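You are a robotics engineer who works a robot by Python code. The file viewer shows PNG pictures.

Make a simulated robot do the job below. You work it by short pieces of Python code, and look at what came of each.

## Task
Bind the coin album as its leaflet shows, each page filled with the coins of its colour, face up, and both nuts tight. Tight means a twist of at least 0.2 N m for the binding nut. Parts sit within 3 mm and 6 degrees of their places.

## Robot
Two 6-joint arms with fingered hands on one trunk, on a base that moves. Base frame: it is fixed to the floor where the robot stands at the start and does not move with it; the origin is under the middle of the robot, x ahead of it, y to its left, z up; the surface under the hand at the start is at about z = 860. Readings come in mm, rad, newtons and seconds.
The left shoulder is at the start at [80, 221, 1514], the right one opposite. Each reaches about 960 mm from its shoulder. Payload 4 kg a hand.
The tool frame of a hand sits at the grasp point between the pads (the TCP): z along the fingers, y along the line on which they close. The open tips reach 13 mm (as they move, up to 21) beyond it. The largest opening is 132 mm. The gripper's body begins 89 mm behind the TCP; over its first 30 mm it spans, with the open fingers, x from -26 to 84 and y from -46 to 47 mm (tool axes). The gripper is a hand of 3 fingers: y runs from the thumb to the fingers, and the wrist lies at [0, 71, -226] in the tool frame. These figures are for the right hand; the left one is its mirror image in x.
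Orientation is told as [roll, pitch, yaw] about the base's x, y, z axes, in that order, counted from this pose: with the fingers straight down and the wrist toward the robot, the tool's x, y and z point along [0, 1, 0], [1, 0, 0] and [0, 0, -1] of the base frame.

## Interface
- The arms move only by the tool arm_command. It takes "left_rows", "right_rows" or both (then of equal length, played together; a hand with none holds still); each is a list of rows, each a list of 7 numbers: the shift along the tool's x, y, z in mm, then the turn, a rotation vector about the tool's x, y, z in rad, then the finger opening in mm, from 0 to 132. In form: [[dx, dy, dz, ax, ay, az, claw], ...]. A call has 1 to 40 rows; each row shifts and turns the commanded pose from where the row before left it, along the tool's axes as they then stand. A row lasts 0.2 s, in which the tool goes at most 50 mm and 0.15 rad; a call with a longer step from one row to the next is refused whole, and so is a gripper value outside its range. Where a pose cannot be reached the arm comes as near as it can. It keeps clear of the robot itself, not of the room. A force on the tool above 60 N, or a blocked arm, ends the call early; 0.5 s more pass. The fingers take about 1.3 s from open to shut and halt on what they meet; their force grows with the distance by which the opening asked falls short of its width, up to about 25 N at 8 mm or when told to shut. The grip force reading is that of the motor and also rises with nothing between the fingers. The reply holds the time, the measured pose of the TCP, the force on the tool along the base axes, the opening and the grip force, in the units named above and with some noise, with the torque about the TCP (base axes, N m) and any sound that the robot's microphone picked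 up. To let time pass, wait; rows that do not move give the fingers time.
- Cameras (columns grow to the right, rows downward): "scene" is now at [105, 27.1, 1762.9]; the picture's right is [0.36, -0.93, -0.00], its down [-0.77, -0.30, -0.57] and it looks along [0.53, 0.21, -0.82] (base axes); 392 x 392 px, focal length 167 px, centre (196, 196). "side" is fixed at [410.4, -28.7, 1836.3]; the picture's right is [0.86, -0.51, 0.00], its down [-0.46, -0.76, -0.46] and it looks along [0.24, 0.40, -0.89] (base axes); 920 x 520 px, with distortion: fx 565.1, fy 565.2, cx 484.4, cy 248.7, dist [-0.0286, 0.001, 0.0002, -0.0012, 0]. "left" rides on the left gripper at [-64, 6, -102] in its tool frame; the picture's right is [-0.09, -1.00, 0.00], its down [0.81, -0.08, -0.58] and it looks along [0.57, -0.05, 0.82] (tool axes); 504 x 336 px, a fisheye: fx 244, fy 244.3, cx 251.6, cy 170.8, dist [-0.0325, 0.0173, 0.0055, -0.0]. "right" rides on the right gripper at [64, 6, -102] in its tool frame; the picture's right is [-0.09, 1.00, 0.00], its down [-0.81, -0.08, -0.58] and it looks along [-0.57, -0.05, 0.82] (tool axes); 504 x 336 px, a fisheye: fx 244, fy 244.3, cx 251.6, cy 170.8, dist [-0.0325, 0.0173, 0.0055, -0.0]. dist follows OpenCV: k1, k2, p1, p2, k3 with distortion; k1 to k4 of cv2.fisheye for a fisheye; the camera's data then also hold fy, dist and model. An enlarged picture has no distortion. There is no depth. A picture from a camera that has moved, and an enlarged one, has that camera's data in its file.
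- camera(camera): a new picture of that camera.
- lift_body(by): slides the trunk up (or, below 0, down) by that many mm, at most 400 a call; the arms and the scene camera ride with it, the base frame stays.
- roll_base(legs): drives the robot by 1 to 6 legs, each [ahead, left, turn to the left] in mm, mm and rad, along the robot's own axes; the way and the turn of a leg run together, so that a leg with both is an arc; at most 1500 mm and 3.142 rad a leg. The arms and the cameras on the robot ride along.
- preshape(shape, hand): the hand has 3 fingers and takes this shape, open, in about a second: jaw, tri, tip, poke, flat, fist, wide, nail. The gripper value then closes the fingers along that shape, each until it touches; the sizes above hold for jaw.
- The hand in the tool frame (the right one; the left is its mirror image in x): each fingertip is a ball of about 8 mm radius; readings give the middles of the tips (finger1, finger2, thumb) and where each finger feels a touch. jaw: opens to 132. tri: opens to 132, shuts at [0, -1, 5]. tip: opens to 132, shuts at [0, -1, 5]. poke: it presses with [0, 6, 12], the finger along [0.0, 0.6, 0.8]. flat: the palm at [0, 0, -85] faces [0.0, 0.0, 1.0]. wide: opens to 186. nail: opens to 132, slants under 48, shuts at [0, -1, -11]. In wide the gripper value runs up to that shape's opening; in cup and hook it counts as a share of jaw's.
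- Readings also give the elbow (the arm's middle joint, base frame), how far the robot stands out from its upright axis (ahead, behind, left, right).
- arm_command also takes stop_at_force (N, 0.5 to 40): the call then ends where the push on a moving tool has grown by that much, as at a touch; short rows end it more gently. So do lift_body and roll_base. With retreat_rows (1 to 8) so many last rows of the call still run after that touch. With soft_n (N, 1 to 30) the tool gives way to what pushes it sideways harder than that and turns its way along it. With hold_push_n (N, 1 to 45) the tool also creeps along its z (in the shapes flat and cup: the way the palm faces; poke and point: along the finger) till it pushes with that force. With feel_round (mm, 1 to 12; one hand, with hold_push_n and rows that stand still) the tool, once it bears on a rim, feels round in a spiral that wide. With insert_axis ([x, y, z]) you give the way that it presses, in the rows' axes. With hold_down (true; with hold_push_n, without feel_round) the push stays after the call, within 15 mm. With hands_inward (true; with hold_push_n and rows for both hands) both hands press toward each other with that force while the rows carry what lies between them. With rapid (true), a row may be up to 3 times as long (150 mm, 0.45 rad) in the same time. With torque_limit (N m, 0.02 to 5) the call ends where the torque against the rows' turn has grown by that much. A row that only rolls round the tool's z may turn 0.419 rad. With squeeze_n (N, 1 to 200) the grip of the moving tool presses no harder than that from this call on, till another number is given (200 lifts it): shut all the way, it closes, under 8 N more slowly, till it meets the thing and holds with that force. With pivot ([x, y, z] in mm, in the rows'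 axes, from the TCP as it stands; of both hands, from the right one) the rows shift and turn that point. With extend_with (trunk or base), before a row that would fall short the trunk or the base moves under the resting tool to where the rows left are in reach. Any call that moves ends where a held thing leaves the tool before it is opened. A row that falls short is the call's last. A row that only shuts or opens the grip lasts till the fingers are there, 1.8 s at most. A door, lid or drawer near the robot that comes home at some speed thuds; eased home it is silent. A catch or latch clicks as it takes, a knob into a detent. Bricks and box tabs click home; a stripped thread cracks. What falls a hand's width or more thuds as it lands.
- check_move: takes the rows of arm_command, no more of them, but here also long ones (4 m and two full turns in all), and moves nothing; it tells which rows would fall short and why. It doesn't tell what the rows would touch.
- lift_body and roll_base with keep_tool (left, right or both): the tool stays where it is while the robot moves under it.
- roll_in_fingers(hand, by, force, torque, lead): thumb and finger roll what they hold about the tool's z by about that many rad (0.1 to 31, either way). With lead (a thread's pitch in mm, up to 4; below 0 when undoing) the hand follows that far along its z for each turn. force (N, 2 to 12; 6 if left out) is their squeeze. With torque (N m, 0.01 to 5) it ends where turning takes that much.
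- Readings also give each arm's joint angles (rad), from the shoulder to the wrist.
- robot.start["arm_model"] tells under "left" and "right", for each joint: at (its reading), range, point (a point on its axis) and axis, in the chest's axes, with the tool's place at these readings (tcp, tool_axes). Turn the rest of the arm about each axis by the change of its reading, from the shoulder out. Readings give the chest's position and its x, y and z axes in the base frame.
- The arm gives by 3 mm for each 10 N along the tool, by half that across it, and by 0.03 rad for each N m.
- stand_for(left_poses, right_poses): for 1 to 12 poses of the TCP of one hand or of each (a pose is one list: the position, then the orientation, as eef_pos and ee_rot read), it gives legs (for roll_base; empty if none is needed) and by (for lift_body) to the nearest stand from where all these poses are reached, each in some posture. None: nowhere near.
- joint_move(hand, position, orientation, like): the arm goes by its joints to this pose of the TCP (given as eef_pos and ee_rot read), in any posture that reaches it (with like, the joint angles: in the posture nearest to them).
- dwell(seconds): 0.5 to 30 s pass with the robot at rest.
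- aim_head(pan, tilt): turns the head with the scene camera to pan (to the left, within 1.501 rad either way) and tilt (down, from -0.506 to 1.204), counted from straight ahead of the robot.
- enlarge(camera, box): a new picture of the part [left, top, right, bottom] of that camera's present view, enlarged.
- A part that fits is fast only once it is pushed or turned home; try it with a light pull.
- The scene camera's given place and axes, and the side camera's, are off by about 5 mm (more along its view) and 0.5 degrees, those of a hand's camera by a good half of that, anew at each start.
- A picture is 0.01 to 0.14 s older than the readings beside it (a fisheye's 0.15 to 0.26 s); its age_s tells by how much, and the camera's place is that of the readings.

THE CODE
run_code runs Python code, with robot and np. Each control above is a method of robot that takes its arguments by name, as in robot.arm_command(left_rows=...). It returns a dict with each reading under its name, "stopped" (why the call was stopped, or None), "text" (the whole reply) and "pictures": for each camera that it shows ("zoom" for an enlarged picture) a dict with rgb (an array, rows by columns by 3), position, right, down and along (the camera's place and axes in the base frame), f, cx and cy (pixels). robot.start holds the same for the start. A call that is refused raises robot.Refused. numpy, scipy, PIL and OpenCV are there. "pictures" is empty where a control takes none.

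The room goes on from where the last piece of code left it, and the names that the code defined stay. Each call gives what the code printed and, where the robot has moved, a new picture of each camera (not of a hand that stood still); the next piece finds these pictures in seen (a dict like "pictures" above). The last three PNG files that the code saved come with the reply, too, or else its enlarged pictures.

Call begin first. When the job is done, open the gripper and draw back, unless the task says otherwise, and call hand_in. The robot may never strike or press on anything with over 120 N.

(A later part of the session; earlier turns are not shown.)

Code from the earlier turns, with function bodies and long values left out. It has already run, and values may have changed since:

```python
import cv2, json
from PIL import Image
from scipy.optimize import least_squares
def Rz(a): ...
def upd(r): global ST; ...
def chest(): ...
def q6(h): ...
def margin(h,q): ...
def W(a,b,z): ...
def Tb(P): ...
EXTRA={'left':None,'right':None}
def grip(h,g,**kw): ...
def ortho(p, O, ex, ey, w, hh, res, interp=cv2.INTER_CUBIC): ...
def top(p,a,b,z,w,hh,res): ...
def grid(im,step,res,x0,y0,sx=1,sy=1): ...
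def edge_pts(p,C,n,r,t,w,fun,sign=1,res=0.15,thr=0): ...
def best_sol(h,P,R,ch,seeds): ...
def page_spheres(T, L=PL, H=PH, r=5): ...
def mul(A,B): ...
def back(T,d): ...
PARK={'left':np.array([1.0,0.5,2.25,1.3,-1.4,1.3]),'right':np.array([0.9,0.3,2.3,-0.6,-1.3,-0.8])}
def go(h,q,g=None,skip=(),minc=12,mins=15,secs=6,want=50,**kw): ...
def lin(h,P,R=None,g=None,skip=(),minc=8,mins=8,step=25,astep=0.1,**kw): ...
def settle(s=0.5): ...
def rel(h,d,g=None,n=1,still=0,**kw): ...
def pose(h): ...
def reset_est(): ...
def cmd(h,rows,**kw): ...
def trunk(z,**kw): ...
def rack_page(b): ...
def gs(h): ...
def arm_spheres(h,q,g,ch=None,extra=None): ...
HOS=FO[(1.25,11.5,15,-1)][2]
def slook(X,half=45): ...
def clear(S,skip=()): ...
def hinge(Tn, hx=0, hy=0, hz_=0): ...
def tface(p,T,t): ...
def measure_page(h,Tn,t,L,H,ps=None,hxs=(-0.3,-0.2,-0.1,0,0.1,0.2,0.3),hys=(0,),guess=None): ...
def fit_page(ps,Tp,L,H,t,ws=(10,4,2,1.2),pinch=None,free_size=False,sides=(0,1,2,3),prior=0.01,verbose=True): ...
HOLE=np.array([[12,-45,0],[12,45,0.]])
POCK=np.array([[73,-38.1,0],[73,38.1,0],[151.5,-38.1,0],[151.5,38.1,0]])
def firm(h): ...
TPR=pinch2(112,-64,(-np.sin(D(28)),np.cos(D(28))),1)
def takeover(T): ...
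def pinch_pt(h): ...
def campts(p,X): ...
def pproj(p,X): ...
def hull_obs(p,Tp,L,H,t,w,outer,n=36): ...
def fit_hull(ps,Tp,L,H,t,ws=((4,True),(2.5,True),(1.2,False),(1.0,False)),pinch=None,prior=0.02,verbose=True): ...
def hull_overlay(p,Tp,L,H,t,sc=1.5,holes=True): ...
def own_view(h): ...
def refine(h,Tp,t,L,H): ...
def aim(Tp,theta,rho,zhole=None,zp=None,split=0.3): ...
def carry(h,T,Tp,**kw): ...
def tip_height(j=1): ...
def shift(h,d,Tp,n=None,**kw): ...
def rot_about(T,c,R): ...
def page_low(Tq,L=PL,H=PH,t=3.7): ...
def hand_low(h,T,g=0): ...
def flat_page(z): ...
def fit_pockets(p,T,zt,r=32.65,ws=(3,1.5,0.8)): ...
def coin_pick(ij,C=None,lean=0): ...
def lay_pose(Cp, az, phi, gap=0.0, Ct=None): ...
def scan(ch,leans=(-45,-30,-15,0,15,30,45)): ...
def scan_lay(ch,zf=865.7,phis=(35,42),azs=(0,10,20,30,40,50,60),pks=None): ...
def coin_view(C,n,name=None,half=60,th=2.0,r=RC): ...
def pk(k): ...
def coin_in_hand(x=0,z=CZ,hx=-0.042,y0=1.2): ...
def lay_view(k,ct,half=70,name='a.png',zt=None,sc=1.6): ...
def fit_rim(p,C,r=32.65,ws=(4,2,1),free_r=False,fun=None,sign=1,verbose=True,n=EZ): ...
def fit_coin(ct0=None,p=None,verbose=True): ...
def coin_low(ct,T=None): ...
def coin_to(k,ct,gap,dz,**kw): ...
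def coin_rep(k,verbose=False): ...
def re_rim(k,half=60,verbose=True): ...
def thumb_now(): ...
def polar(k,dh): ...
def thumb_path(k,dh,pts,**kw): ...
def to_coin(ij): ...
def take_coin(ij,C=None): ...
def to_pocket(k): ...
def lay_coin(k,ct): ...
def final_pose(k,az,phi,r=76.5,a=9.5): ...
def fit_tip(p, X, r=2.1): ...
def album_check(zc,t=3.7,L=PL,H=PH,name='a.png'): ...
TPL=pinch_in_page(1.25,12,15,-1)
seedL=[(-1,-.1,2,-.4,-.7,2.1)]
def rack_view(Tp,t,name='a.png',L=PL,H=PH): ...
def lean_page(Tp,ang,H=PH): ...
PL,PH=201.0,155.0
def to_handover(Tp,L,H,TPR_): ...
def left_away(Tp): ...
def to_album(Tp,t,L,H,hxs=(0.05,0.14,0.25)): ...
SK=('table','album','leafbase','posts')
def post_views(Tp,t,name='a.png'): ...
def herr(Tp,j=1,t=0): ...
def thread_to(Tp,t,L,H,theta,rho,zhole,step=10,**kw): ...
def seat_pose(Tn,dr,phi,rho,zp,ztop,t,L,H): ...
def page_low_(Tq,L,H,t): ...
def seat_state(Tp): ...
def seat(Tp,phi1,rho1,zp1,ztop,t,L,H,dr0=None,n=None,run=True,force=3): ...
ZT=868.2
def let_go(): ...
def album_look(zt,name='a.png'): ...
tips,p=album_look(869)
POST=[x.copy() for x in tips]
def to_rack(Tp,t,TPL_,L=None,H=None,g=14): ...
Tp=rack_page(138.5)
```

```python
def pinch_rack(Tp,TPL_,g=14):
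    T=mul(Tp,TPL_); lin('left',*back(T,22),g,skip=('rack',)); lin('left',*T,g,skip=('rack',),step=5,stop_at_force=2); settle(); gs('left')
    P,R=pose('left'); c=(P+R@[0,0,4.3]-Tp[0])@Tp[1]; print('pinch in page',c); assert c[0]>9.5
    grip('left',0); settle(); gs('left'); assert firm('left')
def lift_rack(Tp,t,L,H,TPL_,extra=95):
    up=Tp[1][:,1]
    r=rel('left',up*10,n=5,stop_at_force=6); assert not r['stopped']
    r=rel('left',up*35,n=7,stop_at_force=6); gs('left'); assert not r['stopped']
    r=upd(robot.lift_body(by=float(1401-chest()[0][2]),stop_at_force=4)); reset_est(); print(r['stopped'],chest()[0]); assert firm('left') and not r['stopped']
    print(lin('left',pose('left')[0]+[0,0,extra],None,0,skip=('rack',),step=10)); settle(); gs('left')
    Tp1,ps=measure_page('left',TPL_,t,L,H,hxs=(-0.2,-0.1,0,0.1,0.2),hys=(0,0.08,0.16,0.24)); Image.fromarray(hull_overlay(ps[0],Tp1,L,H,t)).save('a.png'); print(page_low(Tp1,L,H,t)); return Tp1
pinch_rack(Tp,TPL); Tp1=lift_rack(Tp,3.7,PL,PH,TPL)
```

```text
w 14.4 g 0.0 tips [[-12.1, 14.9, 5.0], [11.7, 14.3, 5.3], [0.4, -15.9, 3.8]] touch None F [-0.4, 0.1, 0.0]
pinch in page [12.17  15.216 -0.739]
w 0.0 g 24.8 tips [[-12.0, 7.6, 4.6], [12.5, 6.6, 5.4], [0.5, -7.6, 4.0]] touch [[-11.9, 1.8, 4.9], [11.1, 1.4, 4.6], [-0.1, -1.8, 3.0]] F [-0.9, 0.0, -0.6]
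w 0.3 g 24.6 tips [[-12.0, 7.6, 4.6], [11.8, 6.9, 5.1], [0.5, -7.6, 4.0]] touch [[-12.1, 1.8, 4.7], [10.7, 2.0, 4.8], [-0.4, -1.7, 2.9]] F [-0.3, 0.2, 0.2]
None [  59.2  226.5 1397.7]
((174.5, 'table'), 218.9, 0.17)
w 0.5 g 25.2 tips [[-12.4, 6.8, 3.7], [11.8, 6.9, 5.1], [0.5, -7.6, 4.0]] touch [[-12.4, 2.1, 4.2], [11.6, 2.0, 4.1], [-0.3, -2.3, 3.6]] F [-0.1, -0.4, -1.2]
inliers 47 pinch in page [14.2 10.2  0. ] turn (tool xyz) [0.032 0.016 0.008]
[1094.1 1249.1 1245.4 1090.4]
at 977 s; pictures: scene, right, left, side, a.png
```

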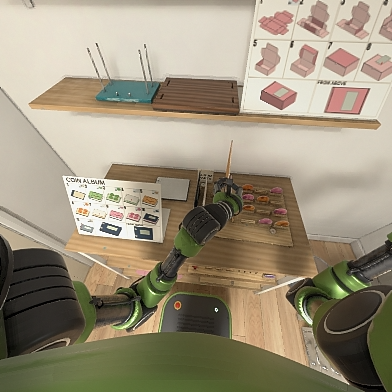

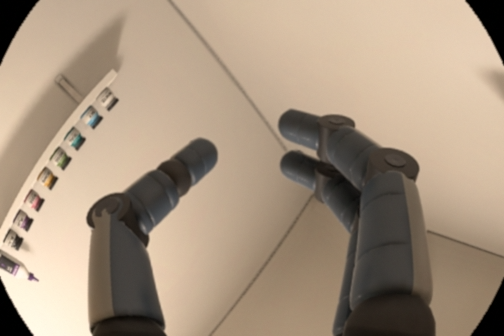

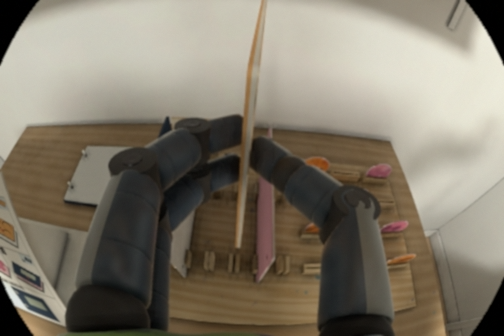

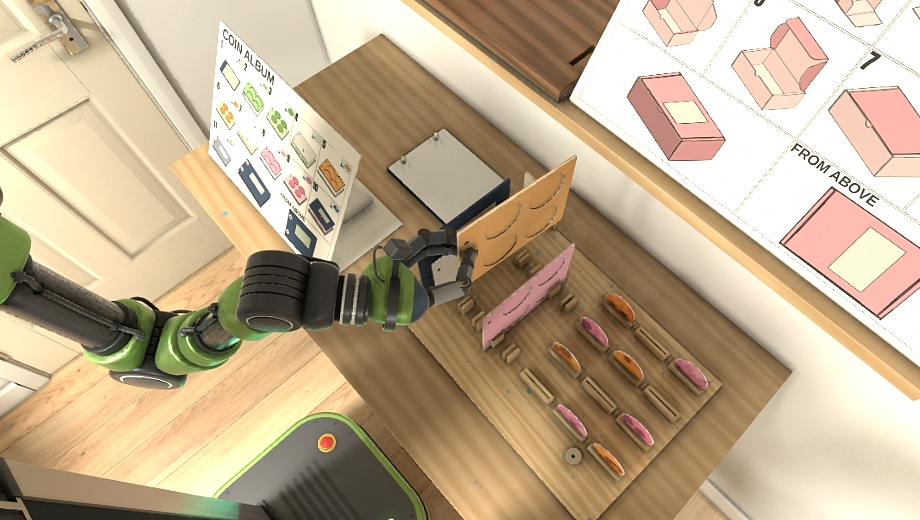

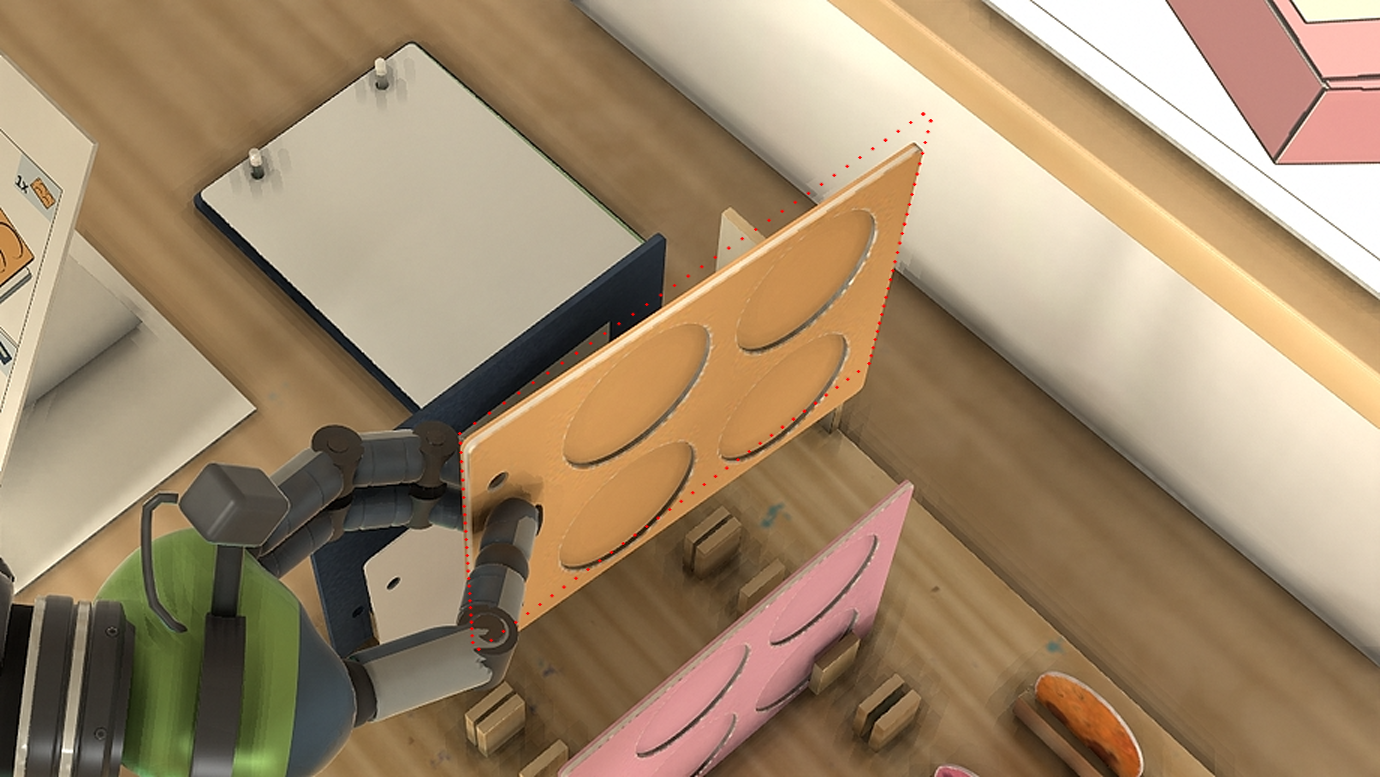

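```python
def to_hos(t,L,H,TPL_,hy=0.12):
    EXTRA['left']=np.vstack([page_spheres(hinge(TPL_,hx,hy),L,H,r=6) for hx in(-0.2,0,0.2)])
    print(clear(arm_spheres('left',q6('left'),0,None,EXTRA['left'])))
    print(go('left',HOS[0][4],0,secs=10)); settle(); gs('left')
    Tp,ps=measure_page('left',TPL_,t,L,H,hys=(0,0.08,0.16,0.24))
    Image.fromarray(hull_overlay(ps[0],Tp,L,H,t)).save('b.png'); return Tp,ps
Tp,ps=to_hos(3.7,PL,PH,TPL)
print(fit_page(ps,Tp,PL,PH,tface(ps[0],Tp,3.7),ws=(3,1.5,1),pinch=(pinch_pt('left'),3),free_size=True)[1:])
```

```text
(29.2, 'rack')
path clearances [33, 43, 57, 68]
((29.2, 'rack'), 213.5, 0.16)
w 0.8 g 25.4 tips [[-12.4, 6.8, 3.7], [11.8, 6.9, 5.1], [-0.2, -7.5, 4.0]] touch [[-12.1, 2.0, 3.7], [11.1, 2.4, 4.8], [-0.1, -1.8, 3.8]] F [-0.5, 0.6, -0.9]
inliers 76 pinch in page [14.  21.4  0.1] turn (tool xyz) [ 0.002  0.075 -0.008]
fit n 108 inl 82 med 0.12 L,H 200.11 155.1
(np.float64(200.10748149811053), np.float64(155.0981351174593))
at 981 s; pictures: scene, left, side, b.png
```

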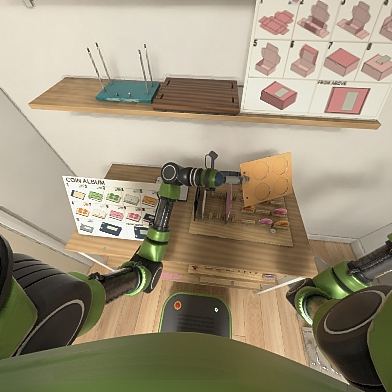

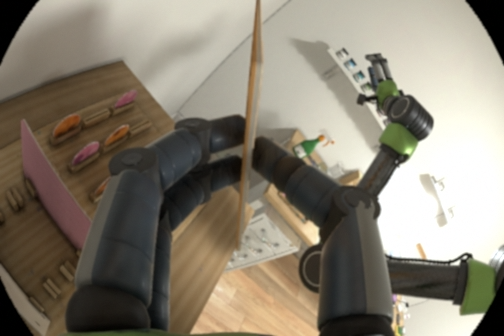

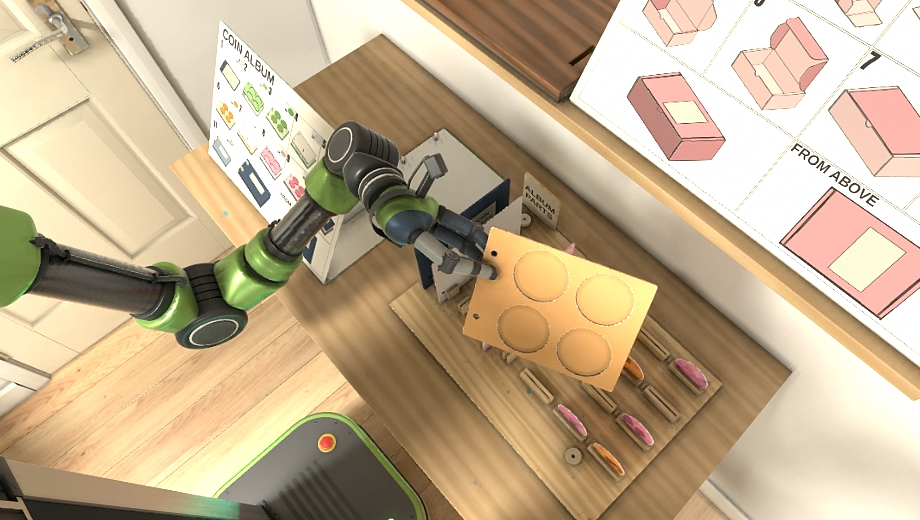

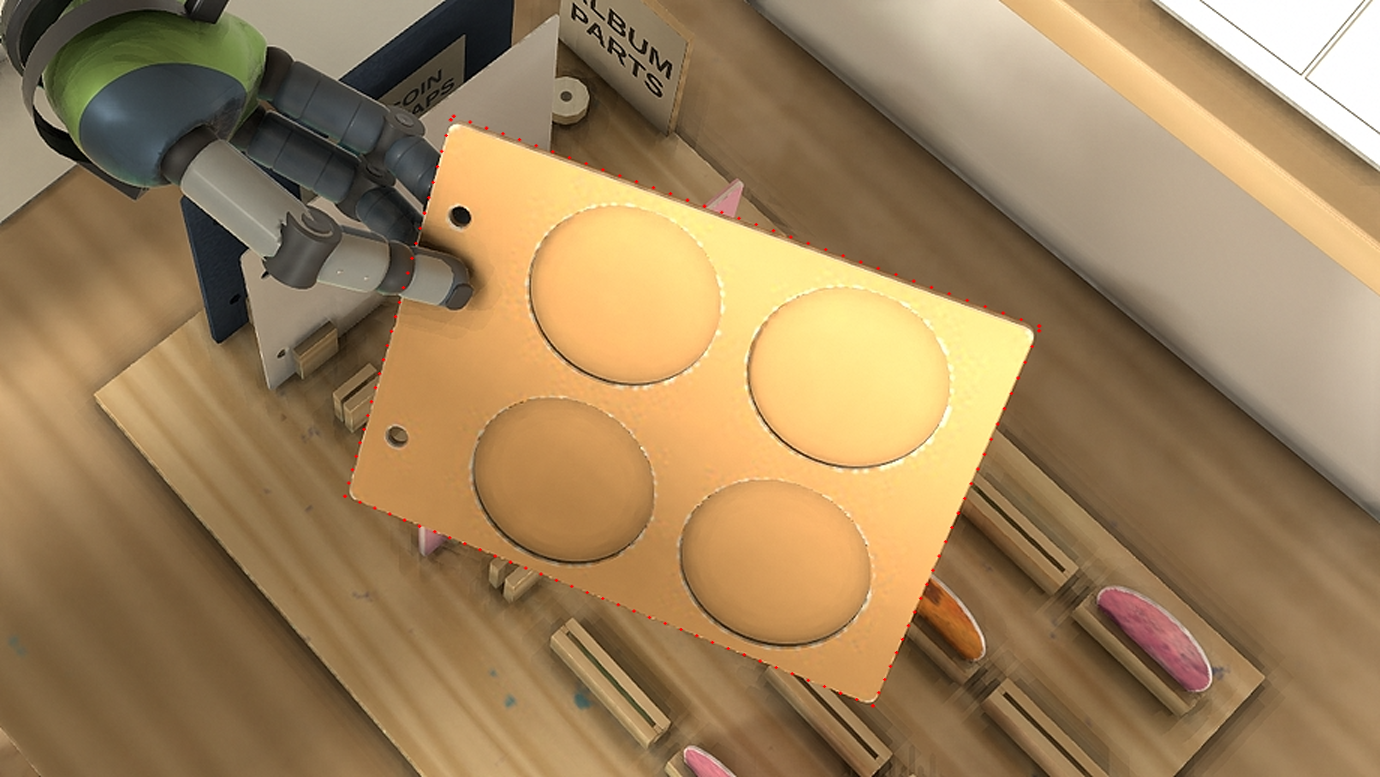

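```python
def refine_left(Tp,ps,t,L,H):
    pp=[ps[0],own_view('left')]; T,n=fit_hull(pp,Tp,L,H,t,pinch=(pinch_pt('left'),1)); print('pinch in page',((pinch_pt('left')-T[0])@T[1]).round(1),'moved',np.linalg.norm(T[0]+T[1]@[112,-64,0]-Tp[0]-Tp[1]@[112,-64,0]).round(1))
    Image.fromarray(hull_overlay(pp[0],T,L,H,t)).save('b.png'); return T
Tp=refine_left(Tp,ps,3.7,PL,PH)
T=to_handover(Tp,PL,PH,TPR)
```

```text
hull inliers [(94, 138), (48, 89)]
pinch in page [14.3 22.7  1.7] moved 1.4
[ 0.693 -0.091  1.705  1.693 -1.468 -1.921] 0.5390808492024564
path clearances [159, 103, 51, 28]
((27.7, 'held'), 158.5, 0.25)
((81.3, 'coins'), 133.2, 0.58)
at 989 s; pictures: scene, right, side, b.png, a.png
```

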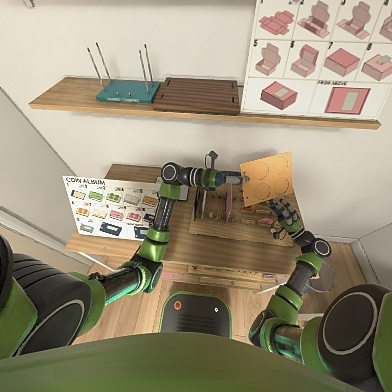

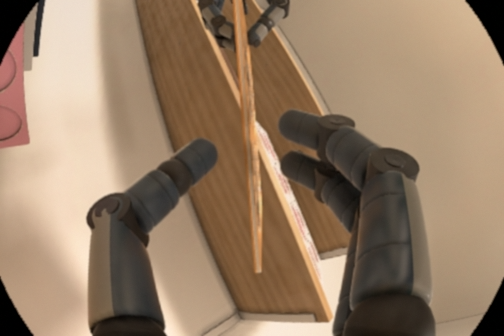

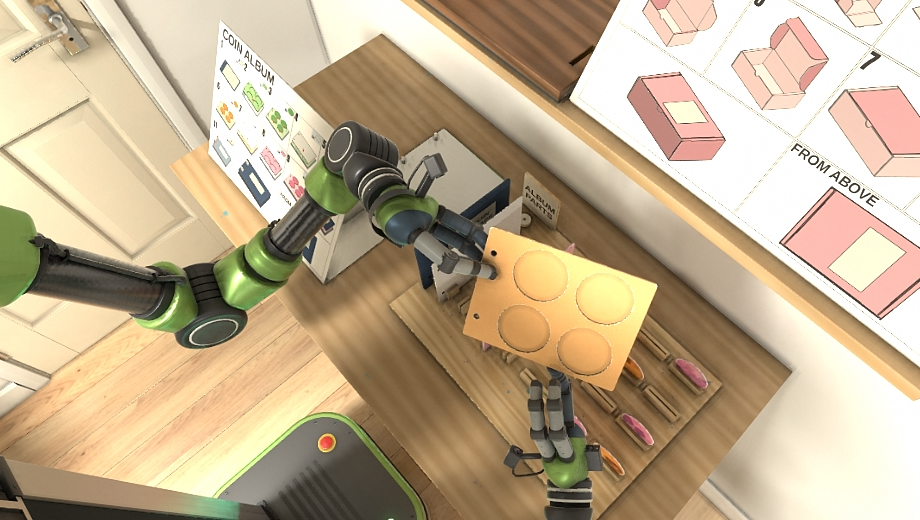

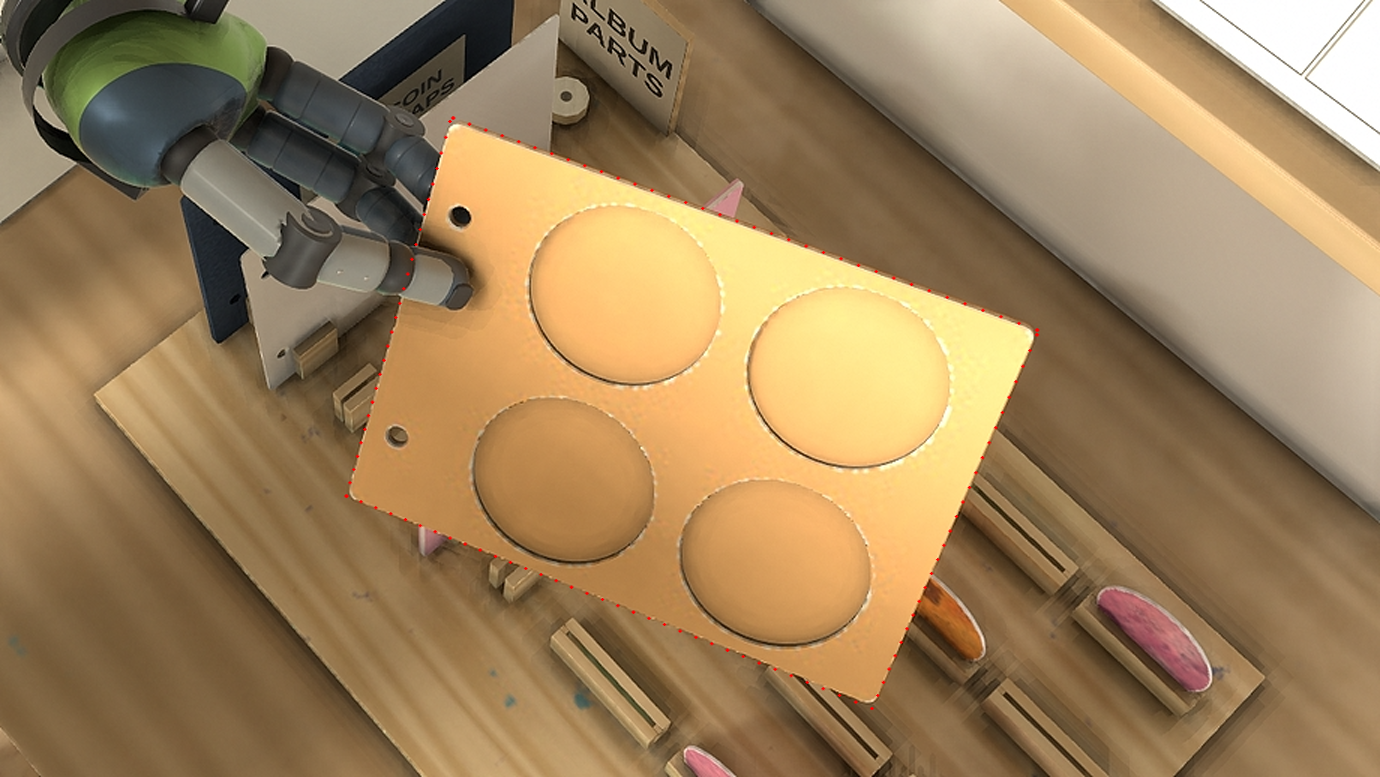

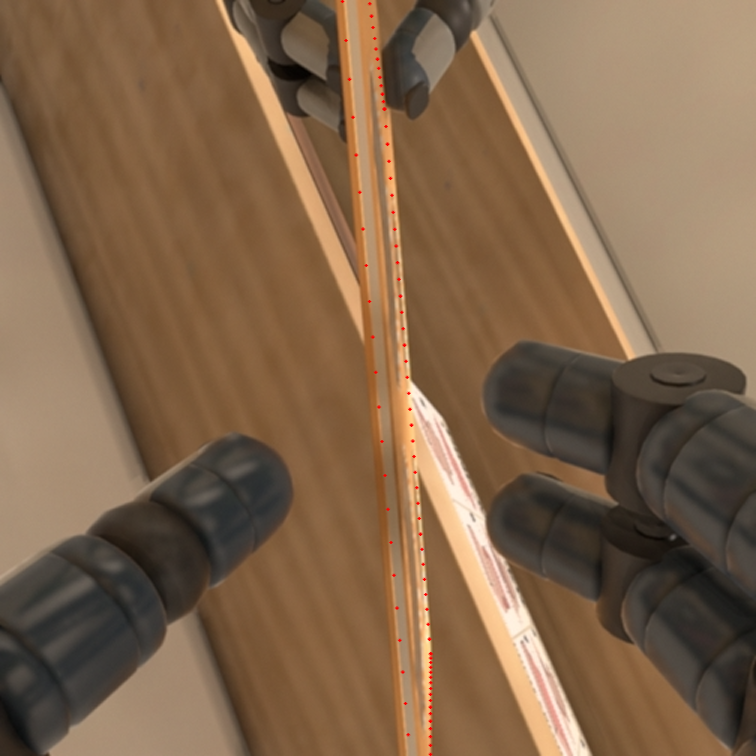

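```python
takeover(T); left_away(Tp)
Tp,ps=measure_page('right',TPR,3.7,PL,PH)
Tp=to_album(Tp,3.7,PL,PH)
```

```text
((97.3, 'coins'), 107.3, 0.63)
w 1.8 g 24.9 tips [[12.4, 7.8, 4.9], [-11.1, 6.9, 5.0], [-0.3, -7.5, 3.3]] touch [[12.4, 1.4, 5.3], [-11.1, 1.8, 5.6], [-0.2, -1.9, 3.2]] F [0.3, 1.2, 1.9]
w 0.9 g 25.0 tips [[-12.4, 6.8, 3.7], [11.8, 6.9, 5.1], [0.5, -7.4, 2.5]] touch [[-12.4, 2.4, 4.7], [11.7, 2.7, 5.7], [0.2, -1.6, 4.4]] F [0.9, -0.7, -1.2]
w 59.2 g 0.1 tips [[-11.7, 38.3, 5.1], [13.0, 36.8, 4.7], [-0.3, -39.3, 4.2]] touch None F [0.4, -0.2, 0.1]
w 1.7 g 24.8 tips [[12.4, 7.8, 4.9], [-11.1, 6.9, 5.0], [-0.3, -7.5, 3.3]] touch [[12.1, 2.1, 4.2], [-10.4, 2.5, 3.9], [-0.3, -2.2, 4.4]] F [-0.8, 0.8, 0.2]
((49.9, 'leaflet'), 124.3, 0.49)
path clearances [40, 45, 49]
((32.6, 'held'), 158.5, 0.32)
w 1.2 g 24.7 tips [[11.1, 6.9, 5.0], [-11.1, 6.9, 5.0], [0.6, -7.3, 2.8]] touch [[12.6, 2.3, 3.7], [-11.8, 2.1, 3.5], [0.2, -1.1, 3.8]] F [0.8, 0.2, 0.2]
inliers 95 pinch in page [112.9 -66.    0. ] turn (tool xyz) [0.172 0.019 0.013]
path clearances [56, 46, 46, 47, 40]
((37.3, 'leaflet'), 343.6, 0.65)
((28.6, 'leaflet'), 298.4, 0.78)
((33.8, 'leaflet'), 273.8, 0.93)
((31.3, 'leaflet'), 261.3, 1.02)
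w 1.4 g 24.9 tips [[11.1, 7.1, 3.5], [-11.1, 6.9, 5.0], [0.6, -7.3, 2.8]] touch [[11.6, 2.0, 2.9], [-10.6, 2.1, 4.3], [-0.4, -1.8, 3.5]] F [0.2, 0.8, -0.8]
inliers 87 pinch in page [112.3 -65.6   0. ] turn (tool xyz) [0.18  0.003 0.012]
hull inliers [(59, 111), (121, 129)]
pinch in page [112.1 -66.4   0.5] turn [0.172 0.002 0.018] holes [[768.5, 510.9, 983.2], [857.8, 512.7, 972.1]]
at 1014 s; pictures: scene, right, left, side, a.png, b.png
```

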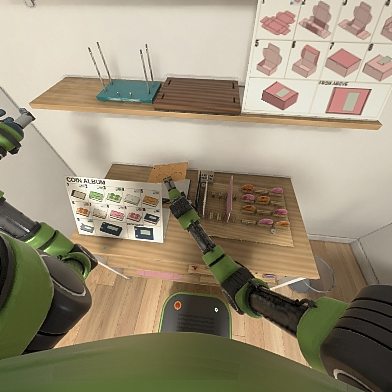

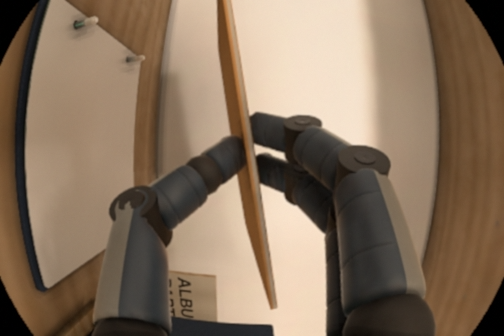

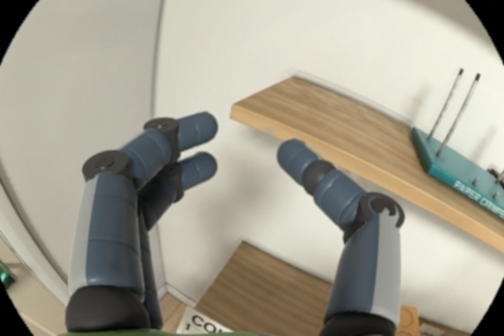

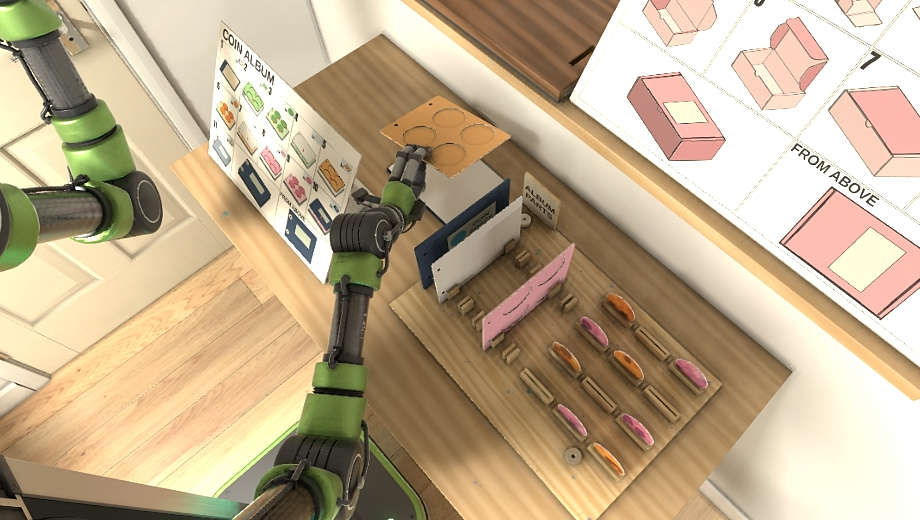

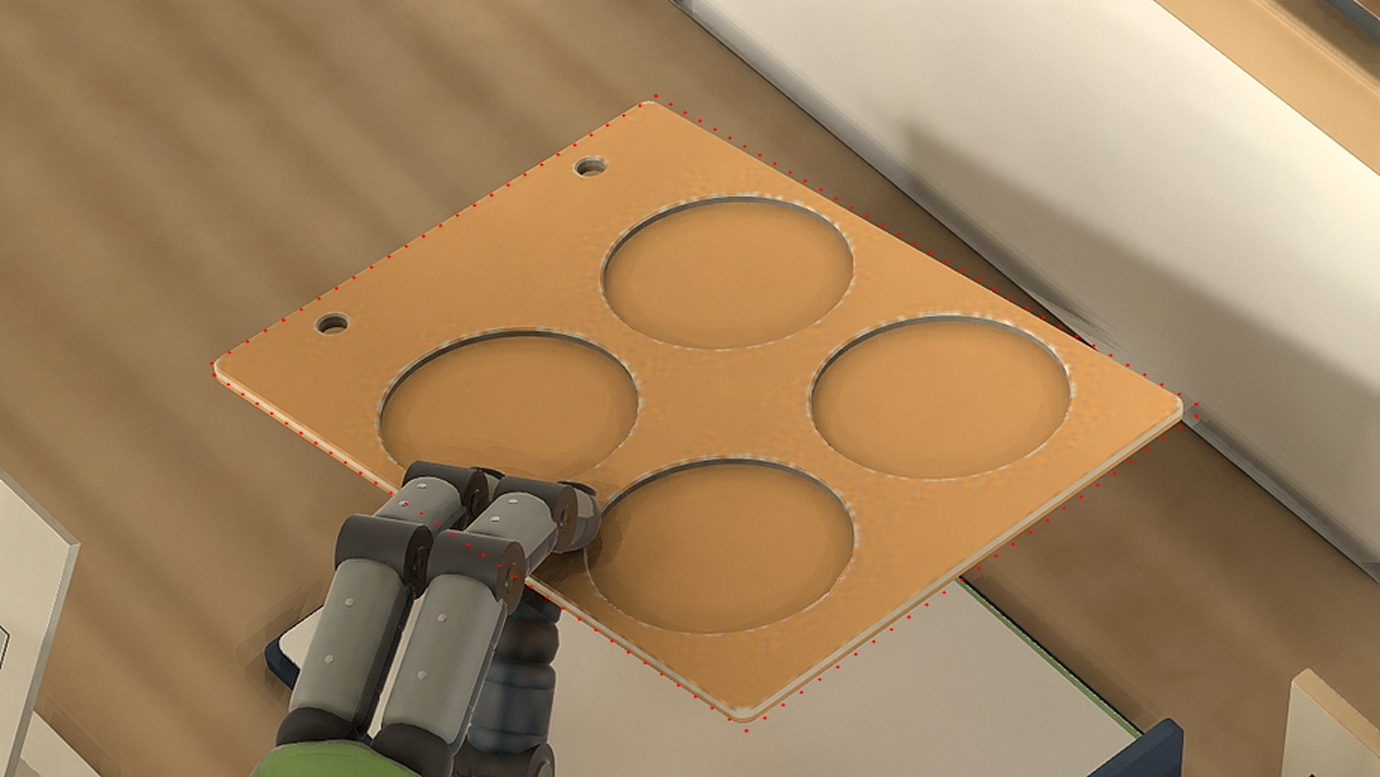

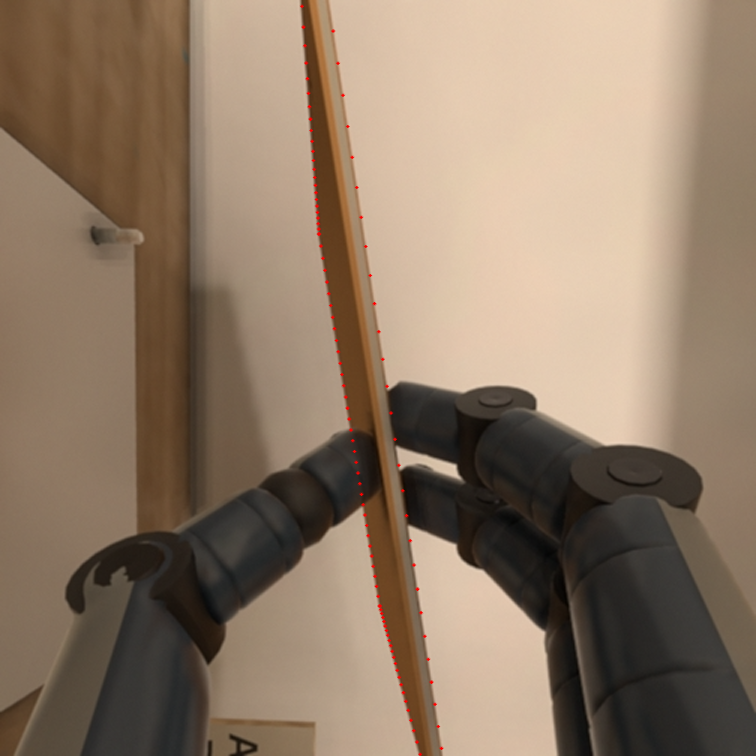

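```python
def face_view(Tp,t,name='a.png',L=None,H=None,p=None,pock=True):
    L=L or PL;H=H or PH
    p=p or slook(Tp[0]+Tp[1]@[L/2,0,0],52); O=Tp[0]+Tp[1]@[L/2,0,t/2]; res=0.2; w,hh=1100,860
    im=ortho(p,O,Tp[1][:,0],-Tp[1][:,1],w,hh,res).copy(); px=lambda u,v:(int(round((u-L/2)/res+w/2)),int(round(-v/res+hh/2)))
    for c,r in [(x,3.8) for x in HOLE]+([(x,32.65) for x in POCK] if pock else []):
        for a in np.linspace(0,2*np.pi,16 if r<5 else 48,endpoint=False): cv2.circle(im,px(c[0]+r*np.cos(a),c[1]+r*np.sin(a)),1,(0,0,255),-1)
    for u in np.linspace(0,L,30):
        for v in(-H/2,H/2): cv2.circle(im,px(u,v),1,(0,0,255),-1)
    for v in np.linspace(-H/2,H/2,24):
        for u in(0,L): cv2.circle(im,px(u,v),1,(0,0,255),-1)
    Image.fromarray(im).save(name); return p
p=face_view(Tp,3.7)
```

```text
at 1014 s; pictures: a.png
```

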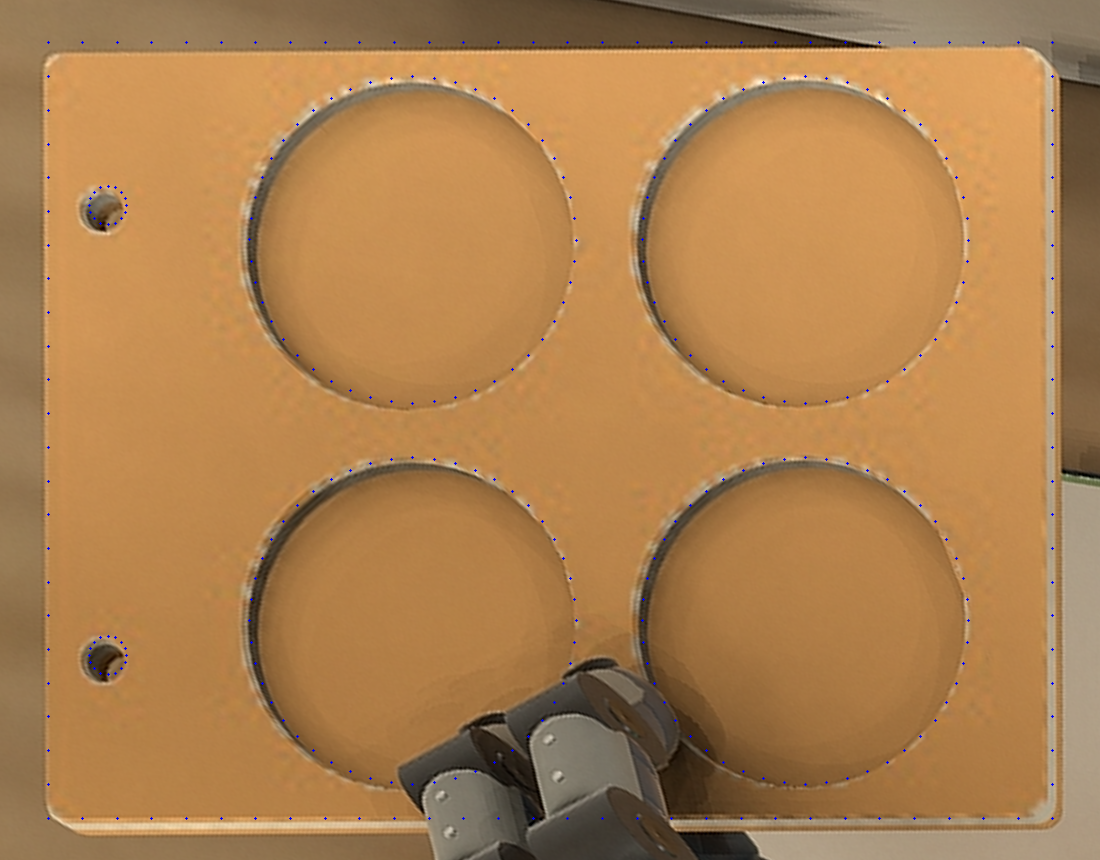

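```python
def refine_face(Tp,t,p,feats,ws=(2.5,1.2,0.7),verbose=True):
    fun=lambda v: np.log(v.mean(-1)+8)
    for w in ws:
        obs=[]
        for c,r,n in feats:
            X,st=edge_pts(p,Tp[0]+Tp[1]@(c+[0,0,t/2]),Tp[1][:,2],r,np.linspace(0,2*np.pi,n,endpoint=False),min(w+0.5,r*0.7),fun,1,res=0.1,thr=0.003)
            obs+=[(*((x-Tp[0])@Tp[1])[:2],c[0],c[1],r) for x in X]
        o=np.array(obs)
        def raw(x):
            c=o[:,2:4]; cc=c+x[:2]+x[2]/100*np.c_[-c[:,1],c[:,0]]; return np.linalg.norm(o[:,:2]-cc,axis=1)-o[:,4]
        s=least_squares(raw,[0,0,0],loss='cauchy',f_scale=max(0.15,w/5)); e=raw(s.x)
        Tp=(Tp[0]+Tp[1]@[s.x[0],s.x[1],0],Tp[1]@Rz(s.x[2]/100))
    if verbose: print('face inliers',(np.abs(e)<0.3).sum(),'/',len(e),'holes',Tb(Tp[0]+HOLE@Tp[1].T).round(1).tolist())
    return Tp
FP=[(c,32.65,72) for c in POCK]+[(c,3.8,40) for c in HOLE]
def refine2(Tp,t,L,H,feats=FP):
    Tp,ps=refine('right',Tp,t,L,H); return refine_face(Tp,t,ps[0],feats),ps
GL,GH=200.7,154.3
Tp=refine_face(Tp,3.7,p,FP); Tp,ps=refine2(Tp,3.7,GL,GH)
Tp=thread_to(Tp,3.7,GL,GH,12,7,897); Tp,ps=refine2(Tp,3.7,GL,GH); print(herr(Tp,0,3.7),herr(Tp,1,3.7)); post_views(Tp,3.7)
```

```text
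face inliers 283 / 363 holes [[767.1, 511.2, 983.4], [856.3, 513.5, 972.1]]
hull inliers [(81, 125), (121, 127)]
pinch in page [111.9 -65.7   0.5] turn [0.173 0.002 0.018] holes [[767.4, 510.8, 983.4], [856.6, 512.9, 972.1]]
face inliers 295 / 362 holes [[767.1, 511.3, 983.3], [856.4, 513.5, 972.0]]
hand low (np.float64(878.7), array([709., 384., 890.])) corners [908.7 888.6 928.7 948.8]
((16.5, 'rack'), 261.0, 1.07)
hull inliers [(111, 125), (121, 124)]
pinch in page [111.4 -64.1   0.6] turn [0.174 0.001 0.017] holes [[765.2, 508.7, 908.6], [854.4, 507.9, 896.7]]
face inliers 279 / 363 holes [[765.2, 508.4, 908.7], [854.4, 507.7, 896.7]]
[  0.994   1.159 -17.496] [ 2.19   1.264 -5.52 ]
at 1016 s; pictures: scene, right, side, a.png
```

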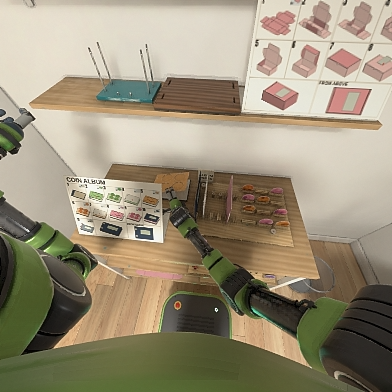

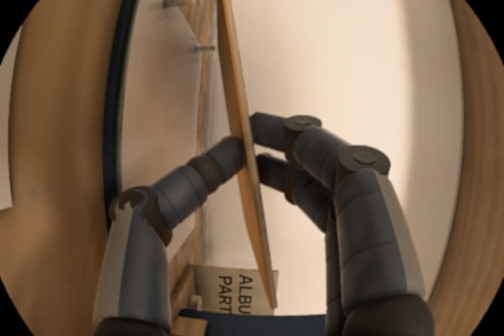

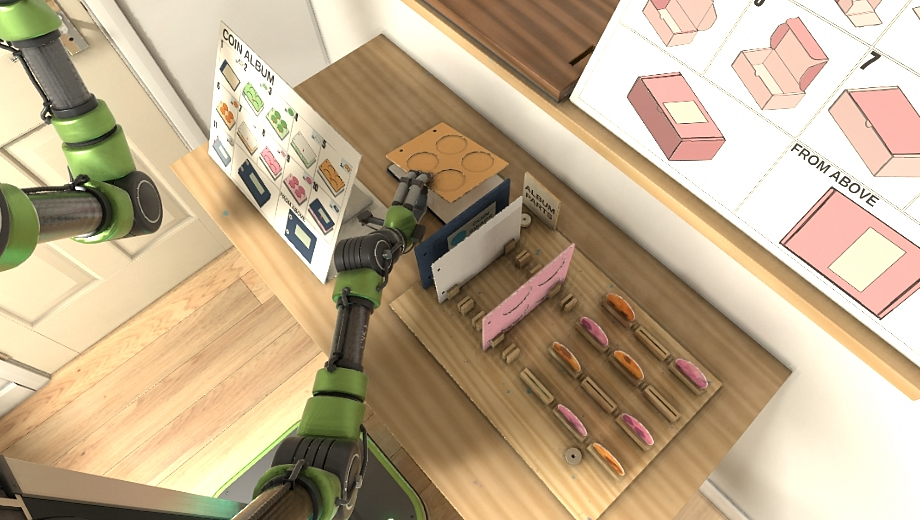

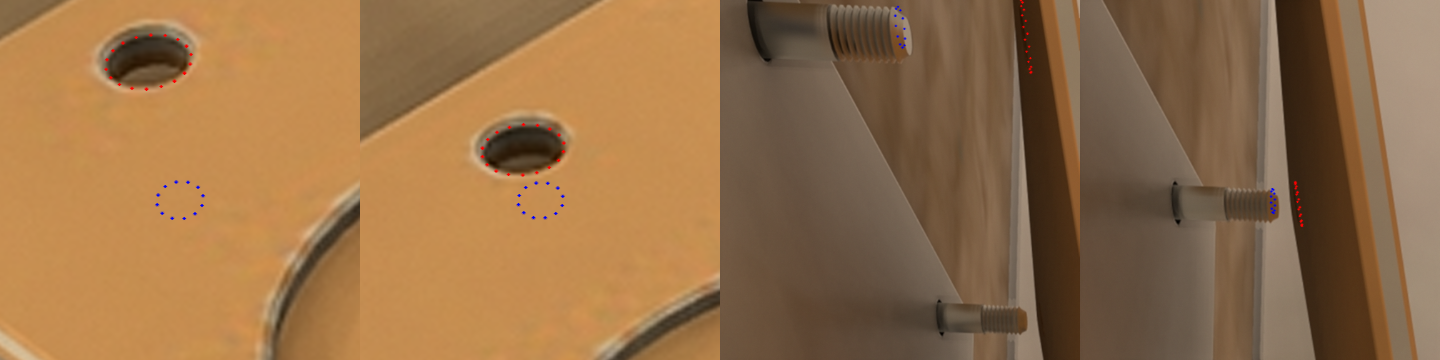

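```python
Tp=shift('right',[1.3,0.7,-3],Tp); Tp,ps=refine2(Tp,3.7,GL,GH); print(herr(Tp,0,3.7),herr(Tp,1,3.7)); post_views(Tp,3.7)
```

```text
hull inliers [(105, 130), (123, 126)]
pinch in page [111.3 -65.4   0.5] turn [0.174 0.001 0.017] holes [[767.7, 509.2, 905.5], [856.9, 508.5, 893.5]]
face inliers 269 / 363 holes [[767.7, 508.9, 905.5], [856.9, 508.2, 893.5]]
[ -1.581   0.615 -14.329] [-0.38   0.686 -2.317]
at 1018 s; pictures: scene, side, a.png
```

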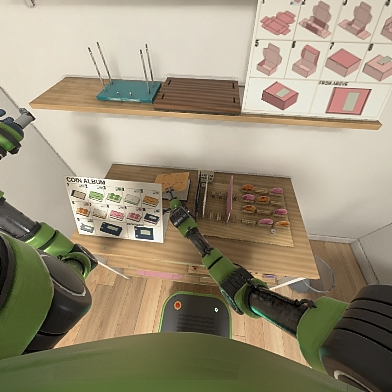

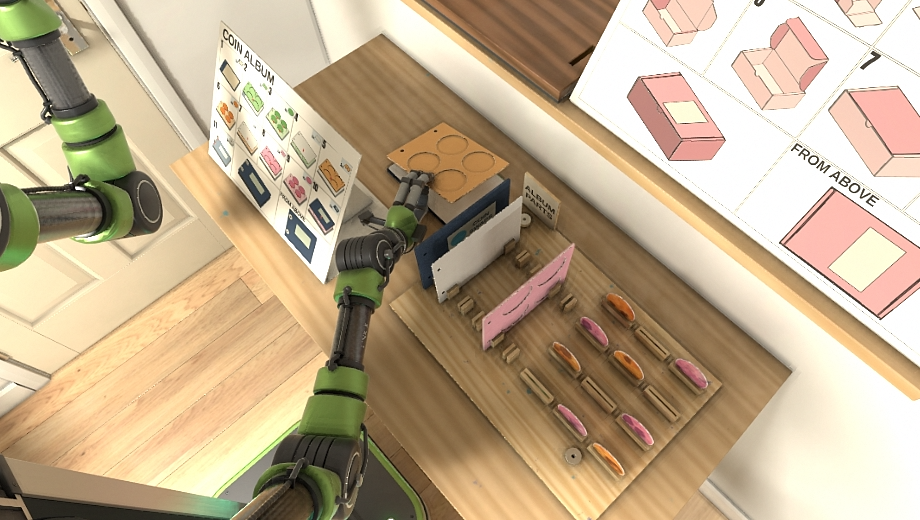

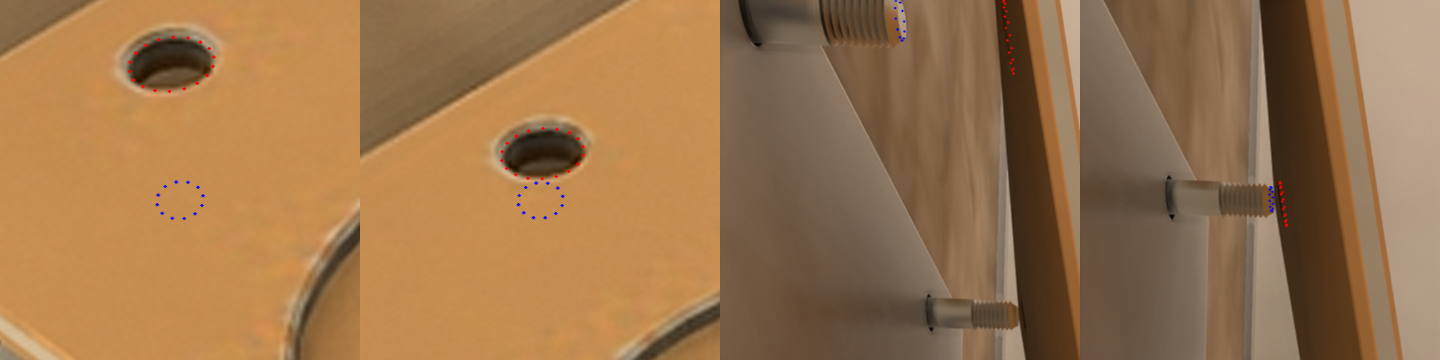

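```python
Tp=shift('right',[-0.6,0.3,-1],Tp); Tp=shift('right',[0,0,-7],Tp,stop_at_force=2); Tp,ps=refine2(Tp,3.7,GL,GH); print(herr(Tp,0,3.7),herr(Tp,1,3.7)); post_views(Tp,3.7); print(hand_low('right',pose('right')))
```

```text
hull inliers [(110, 127), (121, 125)]
pinch in page [111.7 -64.3   0.6] turn [0.174 0.001 0.017] holes [[766.3, 509.2, 897.6], [855.5, 508.6, 885.6]]
face inliers 261 / 359 holes [[766.4, 509.0, 897.7], [855.6, 508.2, 885.7]]
[-0.204  0.608 -6.467] [0.995 0.703 5.526]
(np.float64(867.5), array([710., 384., 879.]))
at 1021 s; pictures: scene, right, side, a.png
```

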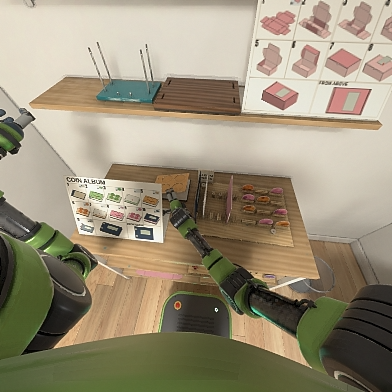

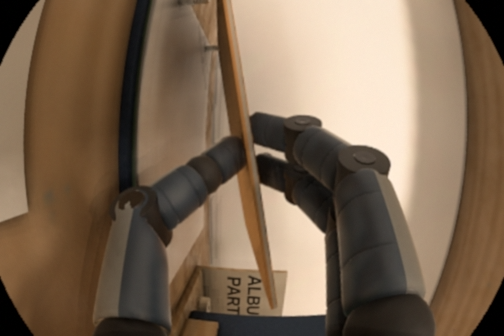

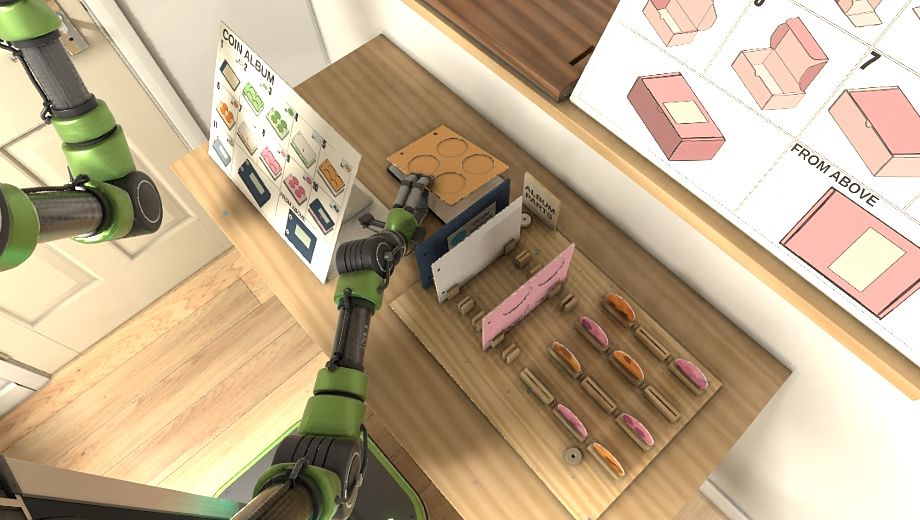

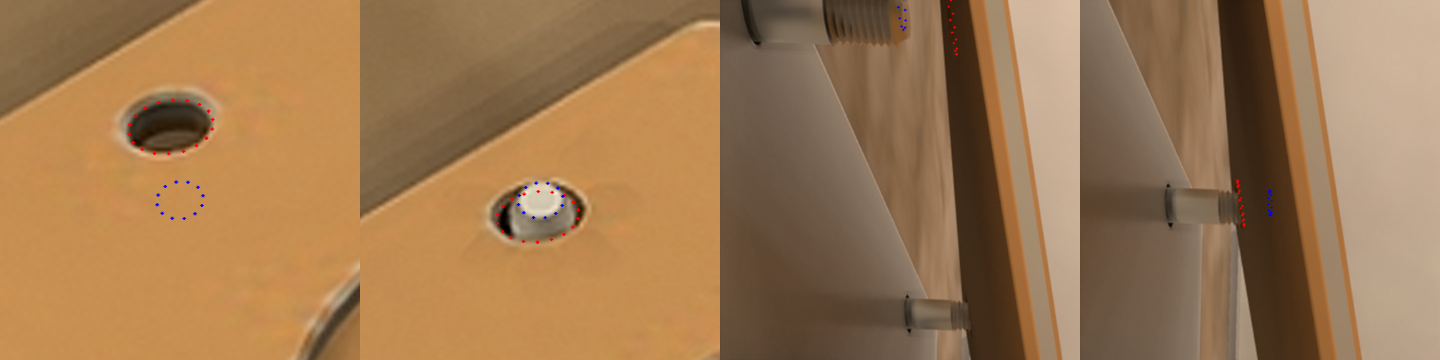

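```python
ZT=869.2
Tp=seat(Tp,5,7,912,ZT,3.7,GL,GH); Tp,ps=refine2(Tp,3.7,GL,GH); print(herr(Tp,0,3.7),herr(Tp,1,3.7)); post_views(Tp,3.7)
```

```text
from phi 2.1 rho 6.7 zp 920.0 | theta 12.1 holes [889.4 877.5] corners [889.5 869.  909.3 929.8] hand 861.4 ((18.0, 'rack'), 266.7, 1.13)
w 1.2 g 25.6 tips [[12.1, 5.7, 2.7], [-12.5, 4.1, 2.7], [-0.5, -9.5, 4.2]] touch [[11.9, 0.2, 3.3], [-10.9, -0.9, 2.2], [-0.3, -5.1, 4.1]] F [-0.4, -0.1, -0.9]
hull inliers [(99, 123), (49, 63)]
pinch in page [112.1 -64.1   0.8] turn [0.101 0.001 0.019] holes [[766.6, 509.4, 888.3], [856.0, 508.7, 877.8]]
face inliers 297 / 359 holes [[766.7, 509.1, 888.3], [856.1, 508.3, 877.9]]
[-0.559  0.44   2.869] [ 0.445  0.621 13.303]
at 1023 s; pictures: scene, right, side, a.png
```

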